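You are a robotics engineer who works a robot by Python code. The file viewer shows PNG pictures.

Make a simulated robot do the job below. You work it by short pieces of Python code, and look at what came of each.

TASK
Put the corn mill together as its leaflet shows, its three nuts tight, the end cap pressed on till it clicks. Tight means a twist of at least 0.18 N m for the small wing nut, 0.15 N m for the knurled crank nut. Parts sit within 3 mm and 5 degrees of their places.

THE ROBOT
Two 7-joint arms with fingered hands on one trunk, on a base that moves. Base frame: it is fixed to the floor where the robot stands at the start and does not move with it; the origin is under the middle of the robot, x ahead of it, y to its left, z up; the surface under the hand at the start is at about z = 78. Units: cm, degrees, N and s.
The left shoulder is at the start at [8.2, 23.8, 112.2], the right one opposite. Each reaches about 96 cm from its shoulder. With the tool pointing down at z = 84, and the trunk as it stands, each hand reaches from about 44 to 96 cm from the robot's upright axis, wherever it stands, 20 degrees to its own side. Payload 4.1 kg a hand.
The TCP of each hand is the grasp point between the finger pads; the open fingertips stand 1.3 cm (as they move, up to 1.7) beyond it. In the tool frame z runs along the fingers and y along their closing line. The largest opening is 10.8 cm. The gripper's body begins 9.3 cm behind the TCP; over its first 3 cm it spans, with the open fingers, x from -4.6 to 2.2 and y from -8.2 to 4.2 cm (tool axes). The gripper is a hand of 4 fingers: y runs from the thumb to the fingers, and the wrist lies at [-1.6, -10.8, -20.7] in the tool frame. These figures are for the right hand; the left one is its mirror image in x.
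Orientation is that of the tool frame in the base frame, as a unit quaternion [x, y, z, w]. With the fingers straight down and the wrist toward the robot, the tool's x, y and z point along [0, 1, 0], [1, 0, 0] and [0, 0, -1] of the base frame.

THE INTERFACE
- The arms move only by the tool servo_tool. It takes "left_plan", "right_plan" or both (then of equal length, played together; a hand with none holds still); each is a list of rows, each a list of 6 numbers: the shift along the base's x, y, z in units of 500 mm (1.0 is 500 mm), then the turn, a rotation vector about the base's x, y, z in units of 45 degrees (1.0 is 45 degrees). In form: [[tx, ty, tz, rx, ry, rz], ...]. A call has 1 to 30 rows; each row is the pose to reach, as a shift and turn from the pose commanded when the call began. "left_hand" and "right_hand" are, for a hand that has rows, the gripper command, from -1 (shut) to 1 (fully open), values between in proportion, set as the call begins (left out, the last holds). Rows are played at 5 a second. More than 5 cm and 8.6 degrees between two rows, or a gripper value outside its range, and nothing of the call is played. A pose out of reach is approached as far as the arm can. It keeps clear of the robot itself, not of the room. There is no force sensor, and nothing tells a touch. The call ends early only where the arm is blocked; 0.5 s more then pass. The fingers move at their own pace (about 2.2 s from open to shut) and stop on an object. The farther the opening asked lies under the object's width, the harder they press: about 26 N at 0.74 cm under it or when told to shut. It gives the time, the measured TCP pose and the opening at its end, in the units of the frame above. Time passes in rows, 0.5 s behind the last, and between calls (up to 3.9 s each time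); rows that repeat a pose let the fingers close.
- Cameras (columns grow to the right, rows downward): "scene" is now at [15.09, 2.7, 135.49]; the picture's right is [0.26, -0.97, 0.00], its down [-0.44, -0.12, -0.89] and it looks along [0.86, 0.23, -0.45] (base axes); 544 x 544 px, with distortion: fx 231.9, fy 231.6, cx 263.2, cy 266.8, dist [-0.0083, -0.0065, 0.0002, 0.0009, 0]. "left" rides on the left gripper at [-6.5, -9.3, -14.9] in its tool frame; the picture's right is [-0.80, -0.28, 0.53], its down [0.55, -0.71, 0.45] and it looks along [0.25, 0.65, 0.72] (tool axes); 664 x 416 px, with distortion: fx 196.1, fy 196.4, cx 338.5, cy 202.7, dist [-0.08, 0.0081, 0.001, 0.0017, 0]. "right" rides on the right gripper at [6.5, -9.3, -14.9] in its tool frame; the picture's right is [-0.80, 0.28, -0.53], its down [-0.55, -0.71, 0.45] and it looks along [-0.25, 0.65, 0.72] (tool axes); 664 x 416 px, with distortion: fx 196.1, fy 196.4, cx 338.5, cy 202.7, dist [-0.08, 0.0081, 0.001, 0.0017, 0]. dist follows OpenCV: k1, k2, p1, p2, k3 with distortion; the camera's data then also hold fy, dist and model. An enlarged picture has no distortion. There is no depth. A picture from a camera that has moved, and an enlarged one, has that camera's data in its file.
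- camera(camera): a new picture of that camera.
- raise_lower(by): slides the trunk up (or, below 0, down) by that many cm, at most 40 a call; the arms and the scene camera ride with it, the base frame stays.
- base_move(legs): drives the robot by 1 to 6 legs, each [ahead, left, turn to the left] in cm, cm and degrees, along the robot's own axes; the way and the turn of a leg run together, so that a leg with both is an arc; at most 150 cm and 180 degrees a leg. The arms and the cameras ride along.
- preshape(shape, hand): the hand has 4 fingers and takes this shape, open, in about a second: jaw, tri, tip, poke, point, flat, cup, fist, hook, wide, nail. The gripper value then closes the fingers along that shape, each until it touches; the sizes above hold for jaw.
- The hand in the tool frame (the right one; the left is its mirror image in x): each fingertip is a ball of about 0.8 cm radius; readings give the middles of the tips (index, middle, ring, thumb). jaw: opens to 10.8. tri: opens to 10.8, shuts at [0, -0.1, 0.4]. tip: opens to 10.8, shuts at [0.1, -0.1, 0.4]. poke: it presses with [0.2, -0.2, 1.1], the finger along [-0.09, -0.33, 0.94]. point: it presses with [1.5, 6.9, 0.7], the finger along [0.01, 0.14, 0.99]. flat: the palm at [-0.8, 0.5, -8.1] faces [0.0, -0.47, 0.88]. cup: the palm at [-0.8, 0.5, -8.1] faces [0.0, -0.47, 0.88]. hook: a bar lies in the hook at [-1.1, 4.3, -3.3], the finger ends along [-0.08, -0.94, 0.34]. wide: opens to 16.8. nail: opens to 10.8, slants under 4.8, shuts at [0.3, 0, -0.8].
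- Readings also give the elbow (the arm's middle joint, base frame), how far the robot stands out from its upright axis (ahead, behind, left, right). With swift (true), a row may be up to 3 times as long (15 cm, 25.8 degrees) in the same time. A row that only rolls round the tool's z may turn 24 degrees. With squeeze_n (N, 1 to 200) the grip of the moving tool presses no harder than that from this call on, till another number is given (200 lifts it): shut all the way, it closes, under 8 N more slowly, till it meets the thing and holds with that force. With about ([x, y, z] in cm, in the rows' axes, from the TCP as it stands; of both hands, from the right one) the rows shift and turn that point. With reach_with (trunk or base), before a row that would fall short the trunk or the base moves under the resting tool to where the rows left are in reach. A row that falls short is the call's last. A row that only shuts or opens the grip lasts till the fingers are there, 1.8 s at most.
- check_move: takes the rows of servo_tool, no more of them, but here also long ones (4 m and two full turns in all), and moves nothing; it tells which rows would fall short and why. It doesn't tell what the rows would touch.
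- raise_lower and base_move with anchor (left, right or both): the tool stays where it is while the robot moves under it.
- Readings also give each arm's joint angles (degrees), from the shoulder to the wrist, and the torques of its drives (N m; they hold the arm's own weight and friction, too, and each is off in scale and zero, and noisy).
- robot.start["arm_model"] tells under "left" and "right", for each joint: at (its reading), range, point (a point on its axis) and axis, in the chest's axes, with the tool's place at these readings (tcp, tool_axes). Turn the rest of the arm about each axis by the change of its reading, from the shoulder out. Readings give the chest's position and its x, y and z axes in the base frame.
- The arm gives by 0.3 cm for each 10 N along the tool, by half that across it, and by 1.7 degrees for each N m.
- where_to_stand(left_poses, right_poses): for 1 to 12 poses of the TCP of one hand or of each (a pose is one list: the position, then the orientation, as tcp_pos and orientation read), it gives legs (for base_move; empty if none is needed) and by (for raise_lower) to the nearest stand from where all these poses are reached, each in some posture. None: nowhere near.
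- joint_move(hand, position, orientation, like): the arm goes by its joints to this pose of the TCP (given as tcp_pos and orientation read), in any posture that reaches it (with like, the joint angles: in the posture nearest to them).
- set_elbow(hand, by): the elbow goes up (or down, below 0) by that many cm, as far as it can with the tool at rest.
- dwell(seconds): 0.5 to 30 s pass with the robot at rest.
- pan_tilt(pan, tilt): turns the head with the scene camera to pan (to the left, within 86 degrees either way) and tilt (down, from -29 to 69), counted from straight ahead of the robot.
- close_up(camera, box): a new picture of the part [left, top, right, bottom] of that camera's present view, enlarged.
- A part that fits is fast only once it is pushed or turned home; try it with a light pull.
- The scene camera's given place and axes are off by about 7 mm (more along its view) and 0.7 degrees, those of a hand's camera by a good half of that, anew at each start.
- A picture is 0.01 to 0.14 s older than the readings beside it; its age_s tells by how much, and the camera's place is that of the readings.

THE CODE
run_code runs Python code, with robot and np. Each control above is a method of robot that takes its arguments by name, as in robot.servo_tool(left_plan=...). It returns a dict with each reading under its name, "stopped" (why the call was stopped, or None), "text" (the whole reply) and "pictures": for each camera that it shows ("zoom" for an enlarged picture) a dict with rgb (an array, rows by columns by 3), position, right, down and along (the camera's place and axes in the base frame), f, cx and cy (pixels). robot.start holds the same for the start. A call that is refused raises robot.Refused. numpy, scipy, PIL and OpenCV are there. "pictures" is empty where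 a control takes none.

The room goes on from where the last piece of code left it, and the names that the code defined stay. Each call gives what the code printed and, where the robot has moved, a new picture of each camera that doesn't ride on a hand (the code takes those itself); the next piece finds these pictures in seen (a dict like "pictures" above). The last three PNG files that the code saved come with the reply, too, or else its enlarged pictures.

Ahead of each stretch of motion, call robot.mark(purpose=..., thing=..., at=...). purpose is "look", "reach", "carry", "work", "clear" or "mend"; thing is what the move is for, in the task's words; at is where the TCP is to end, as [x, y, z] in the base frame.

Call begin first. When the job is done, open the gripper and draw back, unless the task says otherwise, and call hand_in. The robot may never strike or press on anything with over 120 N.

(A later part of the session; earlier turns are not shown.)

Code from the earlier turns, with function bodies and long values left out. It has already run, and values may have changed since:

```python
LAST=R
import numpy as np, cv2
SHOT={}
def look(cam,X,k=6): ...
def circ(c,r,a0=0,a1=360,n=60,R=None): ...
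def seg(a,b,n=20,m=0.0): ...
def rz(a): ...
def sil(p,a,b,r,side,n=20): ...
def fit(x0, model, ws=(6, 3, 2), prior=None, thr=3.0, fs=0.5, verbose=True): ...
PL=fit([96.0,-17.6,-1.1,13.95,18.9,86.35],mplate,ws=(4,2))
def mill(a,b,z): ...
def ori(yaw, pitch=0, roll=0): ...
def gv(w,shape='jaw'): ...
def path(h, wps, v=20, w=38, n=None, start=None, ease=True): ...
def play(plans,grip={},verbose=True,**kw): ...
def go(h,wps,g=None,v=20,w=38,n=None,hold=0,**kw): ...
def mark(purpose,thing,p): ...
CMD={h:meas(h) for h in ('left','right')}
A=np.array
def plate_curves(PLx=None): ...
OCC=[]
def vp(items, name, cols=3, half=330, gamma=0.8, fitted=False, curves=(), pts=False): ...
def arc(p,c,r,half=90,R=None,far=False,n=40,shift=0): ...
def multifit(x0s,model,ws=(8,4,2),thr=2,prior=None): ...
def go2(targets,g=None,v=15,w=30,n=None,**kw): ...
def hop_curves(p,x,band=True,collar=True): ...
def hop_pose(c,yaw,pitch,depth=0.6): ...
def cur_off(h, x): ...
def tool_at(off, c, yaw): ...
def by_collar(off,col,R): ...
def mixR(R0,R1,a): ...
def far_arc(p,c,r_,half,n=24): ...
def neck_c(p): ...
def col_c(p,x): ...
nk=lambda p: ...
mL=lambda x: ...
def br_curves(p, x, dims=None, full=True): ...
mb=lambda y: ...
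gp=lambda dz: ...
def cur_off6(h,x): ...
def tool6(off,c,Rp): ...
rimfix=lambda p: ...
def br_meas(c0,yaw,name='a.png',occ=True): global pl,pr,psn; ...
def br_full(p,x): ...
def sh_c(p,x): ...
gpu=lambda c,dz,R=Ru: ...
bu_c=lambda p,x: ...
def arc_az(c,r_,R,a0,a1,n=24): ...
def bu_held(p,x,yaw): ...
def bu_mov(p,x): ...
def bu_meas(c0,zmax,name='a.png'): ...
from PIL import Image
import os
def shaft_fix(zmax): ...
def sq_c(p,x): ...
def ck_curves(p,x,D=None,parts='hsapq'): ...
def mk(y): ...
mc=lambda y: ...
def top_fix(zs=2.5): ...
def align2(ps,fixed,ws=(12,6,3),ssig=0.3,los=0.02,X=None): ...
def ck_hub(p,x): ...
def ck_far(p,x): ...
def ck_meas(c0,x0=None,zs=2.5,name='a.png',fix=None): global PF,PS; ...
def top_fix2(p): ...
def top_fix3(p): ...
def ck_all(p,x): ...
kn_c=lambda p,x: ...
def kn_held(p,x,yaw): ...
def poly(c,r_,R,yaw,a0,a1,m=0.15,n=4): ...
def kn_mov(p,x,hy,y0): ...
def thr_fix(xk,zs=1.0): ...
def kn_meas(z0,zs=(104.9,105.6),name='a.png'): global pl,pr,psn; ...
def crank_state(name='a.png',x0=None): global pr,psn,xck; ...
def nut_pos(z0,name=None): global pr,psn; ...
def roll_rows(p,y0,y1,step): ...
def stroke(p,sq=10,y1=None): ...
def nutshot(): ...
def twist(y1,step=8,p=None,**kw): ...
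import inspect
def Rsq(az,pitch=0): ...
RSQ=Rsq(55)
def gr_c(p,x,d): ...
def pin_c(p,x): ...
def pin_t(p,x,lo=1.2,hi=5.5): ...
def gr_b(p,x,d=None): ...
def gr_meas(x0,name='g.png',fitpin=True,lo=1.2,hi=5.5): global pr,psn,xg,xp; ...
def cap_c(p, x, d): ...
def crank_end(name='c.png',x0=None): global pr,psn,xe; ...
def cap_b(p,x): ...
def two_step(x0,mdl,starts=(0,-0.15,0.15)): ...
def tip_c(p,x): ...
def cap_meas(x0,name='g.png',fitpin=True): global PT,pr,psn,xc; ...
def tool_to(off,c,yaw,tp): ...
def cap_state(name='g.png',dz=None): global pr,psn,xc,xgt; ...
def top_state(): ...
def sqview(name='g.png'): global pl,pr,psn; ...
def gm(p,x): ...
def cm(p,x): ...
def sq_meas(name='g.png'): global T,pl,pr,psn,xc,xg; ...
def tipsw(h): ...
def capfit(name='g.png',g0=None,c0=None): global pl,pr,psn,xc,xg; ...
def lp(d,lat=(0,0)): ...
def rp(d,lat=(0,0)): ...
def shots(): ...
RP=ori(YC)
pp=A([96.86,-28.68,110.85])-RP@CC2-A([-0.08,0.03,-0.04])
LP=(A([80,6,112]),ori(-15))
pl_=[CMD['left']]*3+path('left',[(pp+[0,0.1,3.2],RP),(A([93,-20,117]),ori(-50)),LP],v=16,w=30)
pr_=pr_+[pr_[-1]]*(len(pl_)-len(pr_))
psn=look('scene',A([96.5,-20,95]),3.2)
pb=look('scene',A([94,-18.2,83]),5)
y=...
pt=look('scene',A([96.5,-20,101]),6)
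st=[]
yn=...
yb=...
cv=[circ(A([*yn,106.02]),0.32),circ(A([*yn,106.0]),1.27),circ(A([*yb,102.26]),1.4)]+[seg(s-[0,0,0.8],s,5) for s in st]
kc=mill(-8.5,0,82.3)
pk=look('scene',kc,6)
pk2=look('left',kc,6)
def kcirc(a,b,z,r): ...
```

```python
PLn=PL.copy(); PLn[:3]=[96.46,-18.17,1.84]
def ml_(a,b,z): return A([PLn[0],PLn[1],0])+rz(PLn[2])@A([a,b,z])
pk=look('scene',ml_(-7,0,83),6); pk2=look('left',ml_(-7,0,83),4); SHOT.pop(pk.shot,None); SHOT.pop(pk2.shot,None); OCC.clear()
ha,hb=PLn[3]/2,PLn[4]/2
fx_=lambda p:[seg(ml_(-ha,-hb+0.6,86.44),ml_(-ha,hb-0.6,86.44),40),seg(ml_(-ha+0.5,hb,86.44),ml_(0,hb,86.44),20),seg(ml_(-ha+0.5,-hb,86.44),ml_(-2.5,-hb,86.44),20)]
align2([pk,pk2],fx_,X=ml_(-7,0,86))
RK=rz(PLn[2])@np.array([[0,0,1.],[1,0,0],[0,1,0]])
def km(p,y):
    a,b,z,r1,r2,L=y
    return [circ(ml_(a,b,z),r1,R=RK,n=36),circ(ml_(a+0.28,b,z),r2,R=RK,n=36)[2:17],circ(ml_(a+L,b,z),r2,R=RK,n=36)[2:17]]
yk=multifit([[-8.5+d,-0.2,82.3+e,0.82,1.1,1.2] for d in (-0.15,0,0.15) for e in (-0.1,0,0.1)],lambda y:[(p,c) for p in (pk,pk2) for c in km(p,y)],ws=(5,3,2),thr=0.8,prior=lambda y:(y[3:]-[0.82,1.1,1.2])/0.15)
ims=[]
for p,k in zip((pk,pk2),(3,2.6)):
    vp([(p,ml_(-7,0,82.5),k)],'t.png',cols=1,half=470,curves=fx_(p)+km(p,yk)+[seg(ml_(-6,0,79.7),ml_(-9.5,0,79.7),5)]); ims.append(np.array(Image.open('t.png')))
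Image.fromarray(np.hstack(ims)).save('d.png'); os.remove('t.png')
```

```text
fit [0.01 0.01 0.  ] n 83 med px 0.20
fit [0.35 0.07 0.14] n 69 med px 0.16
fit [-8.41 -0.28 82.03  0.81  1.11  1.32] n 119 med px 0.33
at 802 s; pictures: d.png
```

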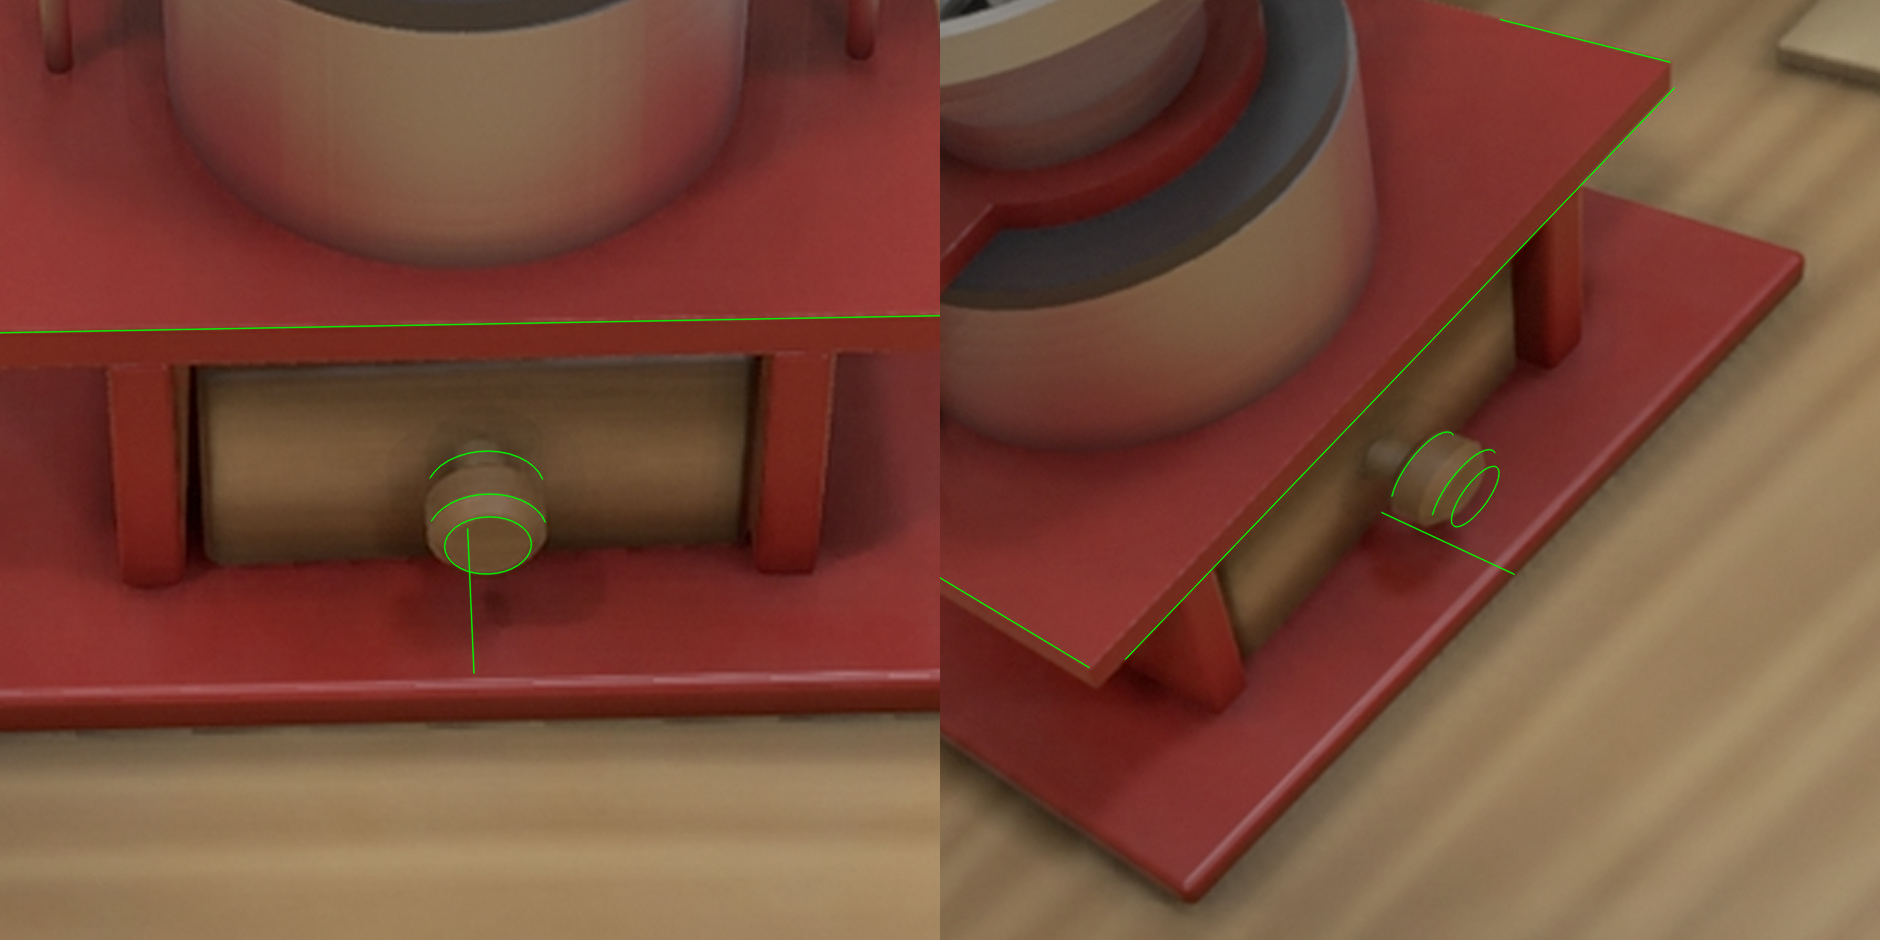

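```python
SHOT.pop(pk.shot,None); SHOT.pop(pk2.shot,None)
yt=fit([85.6],lambda y:[(pk,seg(ml_(-ha,-hb+0.6,y[0]),ml_(-ha,hb-0.6,y[0]),40))],ws=(6,3,2))
fx2=lambda p:fx_(p)+[seg(ml_(-ha,-hb+0.6,yt[0]),ml_(-ha,hb-0.6,yt[0]),40)]
align2([pk2],fx2,ws=(5,3,2),X=ml_(-7,0,86))
yk=multifit([[-8.5+d,-0.25,82.2+e,0.82,1.1,1.1] for d in (-0.15,0,0.15) for e in (-0.1,0,0.1)],lambda y:[(p,c) for p in (pk,pk2) for c in km(p,y)[:2]],ws=(5,3,2),thr=0.8,prior=lambda y:(y[3:]-[0.82,1.1,1.1])/0.15)
ims=[]
for p,k in zip((pk,pk2),(3.5,3.5)):
    vp([(p,ml_(-7,0,83),k)],'t.png',cols=1,half=470,curves=fx2(p)+km(p,yk)); ims.append(np.array(Image.open('t.png')))
Image.fromarray(np.hstack(ims)).save('d.png'); os.remove('t.png')
```

```text
fit [85.51] n 36 med px 0.23
fit [-0.02 -0.03  0.01] n 120 med px 0.12
fit [-8.51 -0.3  82.15  0.81  1.11  1.1 ] n 103 med px 0.18
at 802 s; pictures: d.png
```

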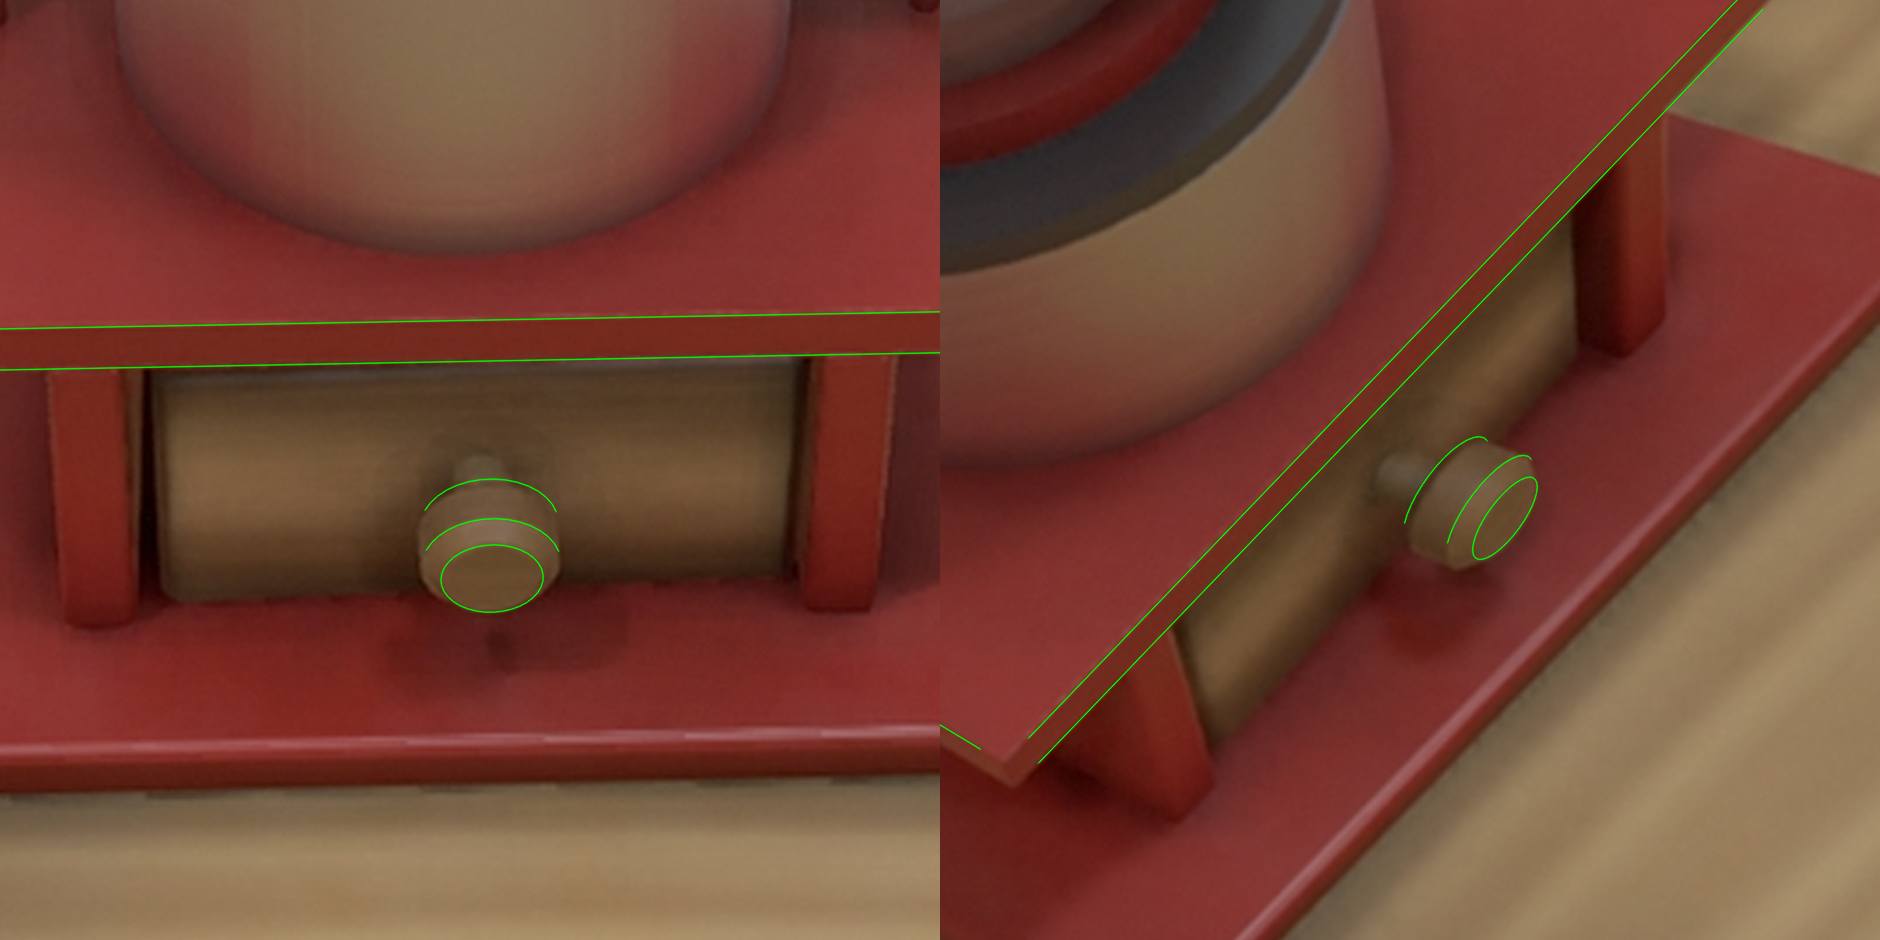

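```python
p0,R0=CMD['right']; pe=p0-RSQ[:,2]*15+[-3,0,1.5]
mark('clear','corn mill',pe)
go2({'right':[(p0-RSQ[:,2]*5,R0),(pe,R0)],'left':[(A([76,12,111]),ori(-8))]},{'left':1,'right':1},v=12)
print(LAST['right_elbow'],LAST['left_width'],LAST['right_width'])
top_state()
p1=look('scene',A([96.5,-20,95]),3.2); p2=look('scene',A([96.7,-24,106]),6); p3=look('right',A([96.7,-24,104]),3); p4=look('left',A([96.5,-20,98]),3)
OCC.clear()
vp([(p1,A([96.5,-20,95]),1.55),(p2,A([96.7,-24,106]),2.8),(p3,A([96.7,-24,104]),1.5),(p4,A([96.5,-20,98]),1.3)],'m.png',cols=2,half=420)
```

```text
right t804.4 tcp [ 87.7  -42.96 108.31] err [ 0.03 -0.09  0.12] rot err [ 0.1  -0.01  0.18] w 9.89 q [9.2, 35.5, 4.0, 112.0, 138.6, -16.0, -48.5] stopped None
left t804.4 tcp [ 75.97  12.06 110.92] err [-0.03  0.06 -0.08] rot err [ 0.02 -0.26  0.21] w 10.51 q [118.2, 96.0, -117.3, 142.1, 64.8, -52.6, 70.7] stopped None
[59.57, -45.12, 90.43] 10.51 9.89
rim [-0.05 -0.07  0.35] bridge [-0.03 -0.15  1.24]
at 806 s; pictures: scene, m.png
```

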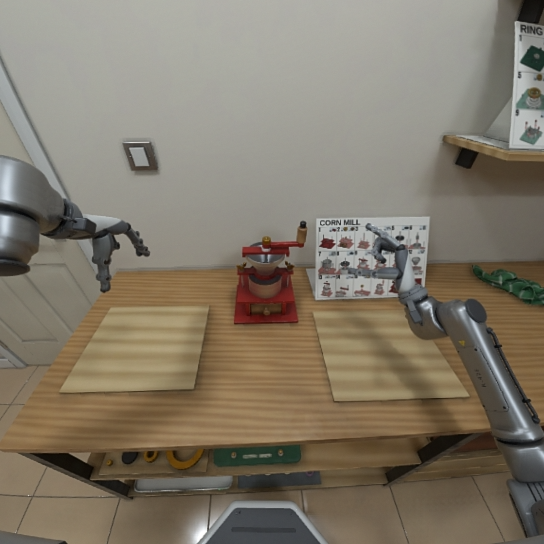

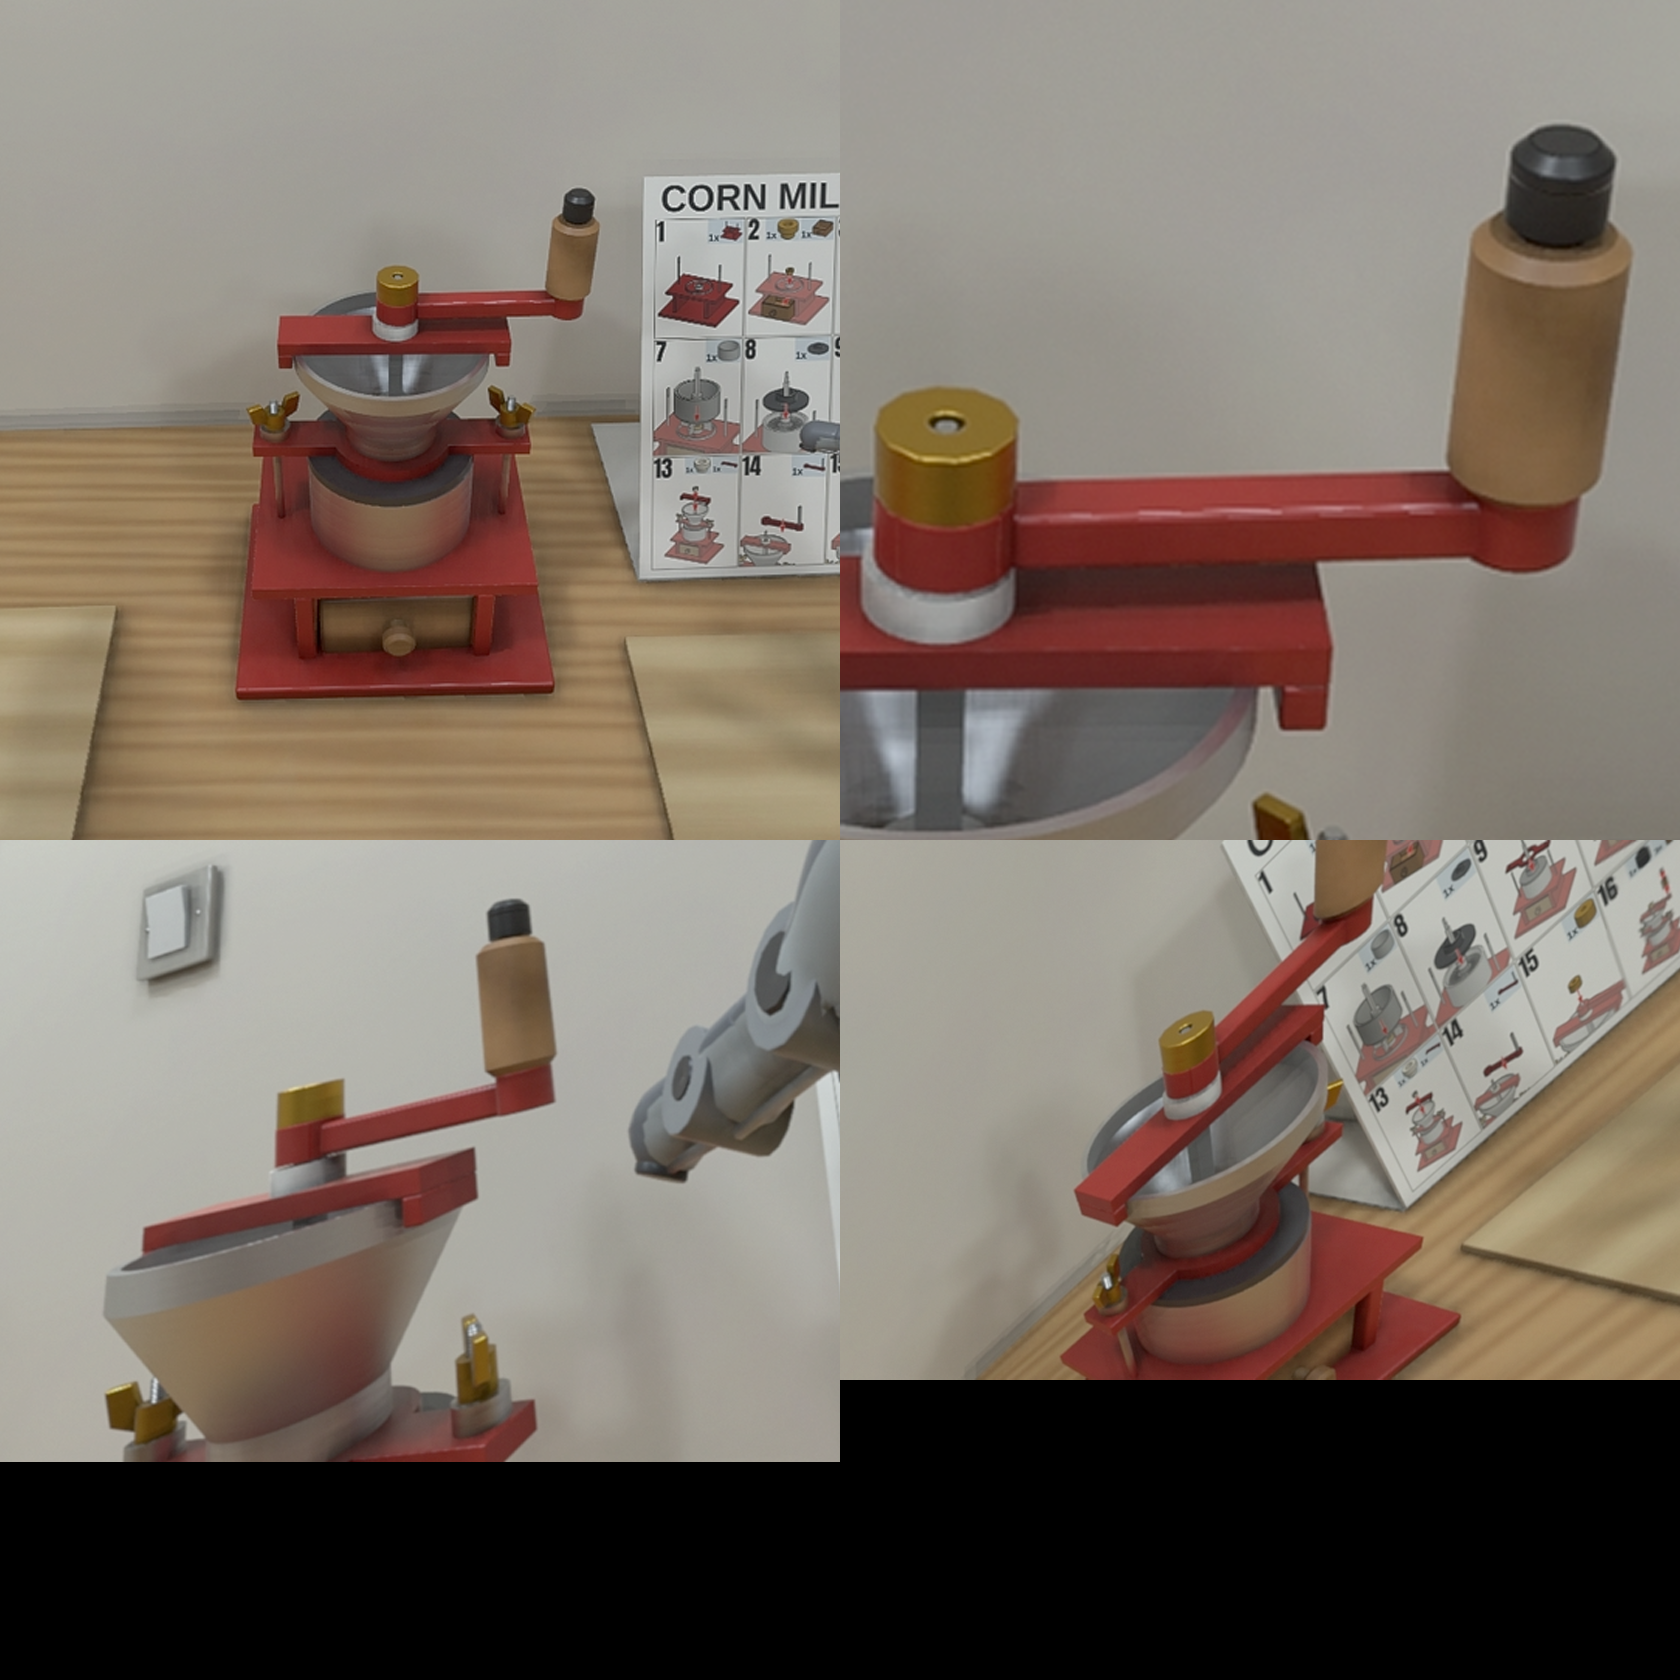

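```python
r=robot.camera(camera='left'); im=r['pictures']['left']['rgb']
Image.fromarray(im).resize((im.shape[1]*2,im.shape[0]*2),Image.LANCZOS).save('l.png')
r=robot.close_up(camera='scene',box=[375,280,465,370]); Image.fromarray(r['pictures']['zoom']['rgb']).save('z.png')
```

```text
at 809 s; pictures: l.png, z.png
```

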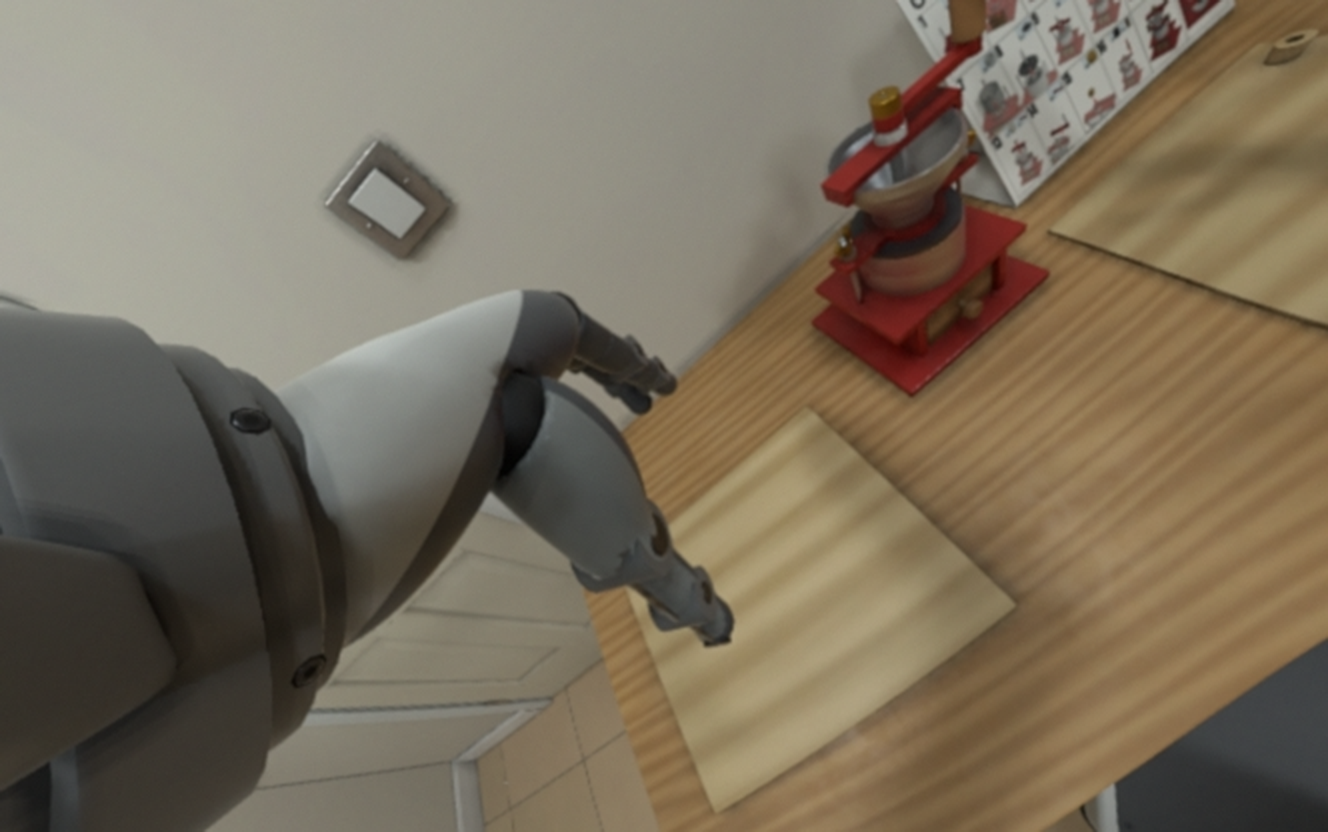

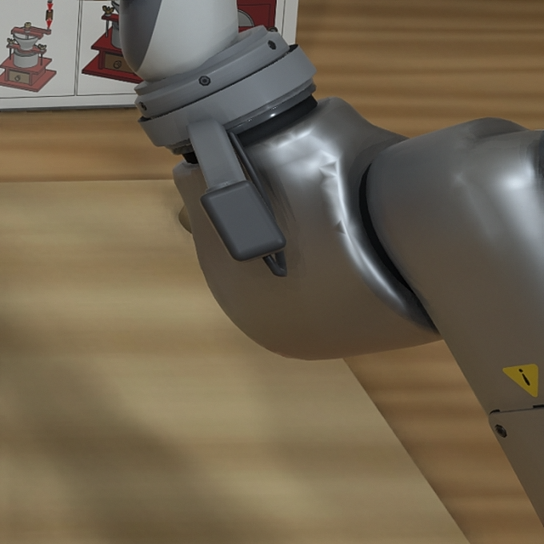

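Request:
hand_in()

```text
Handed in.
```

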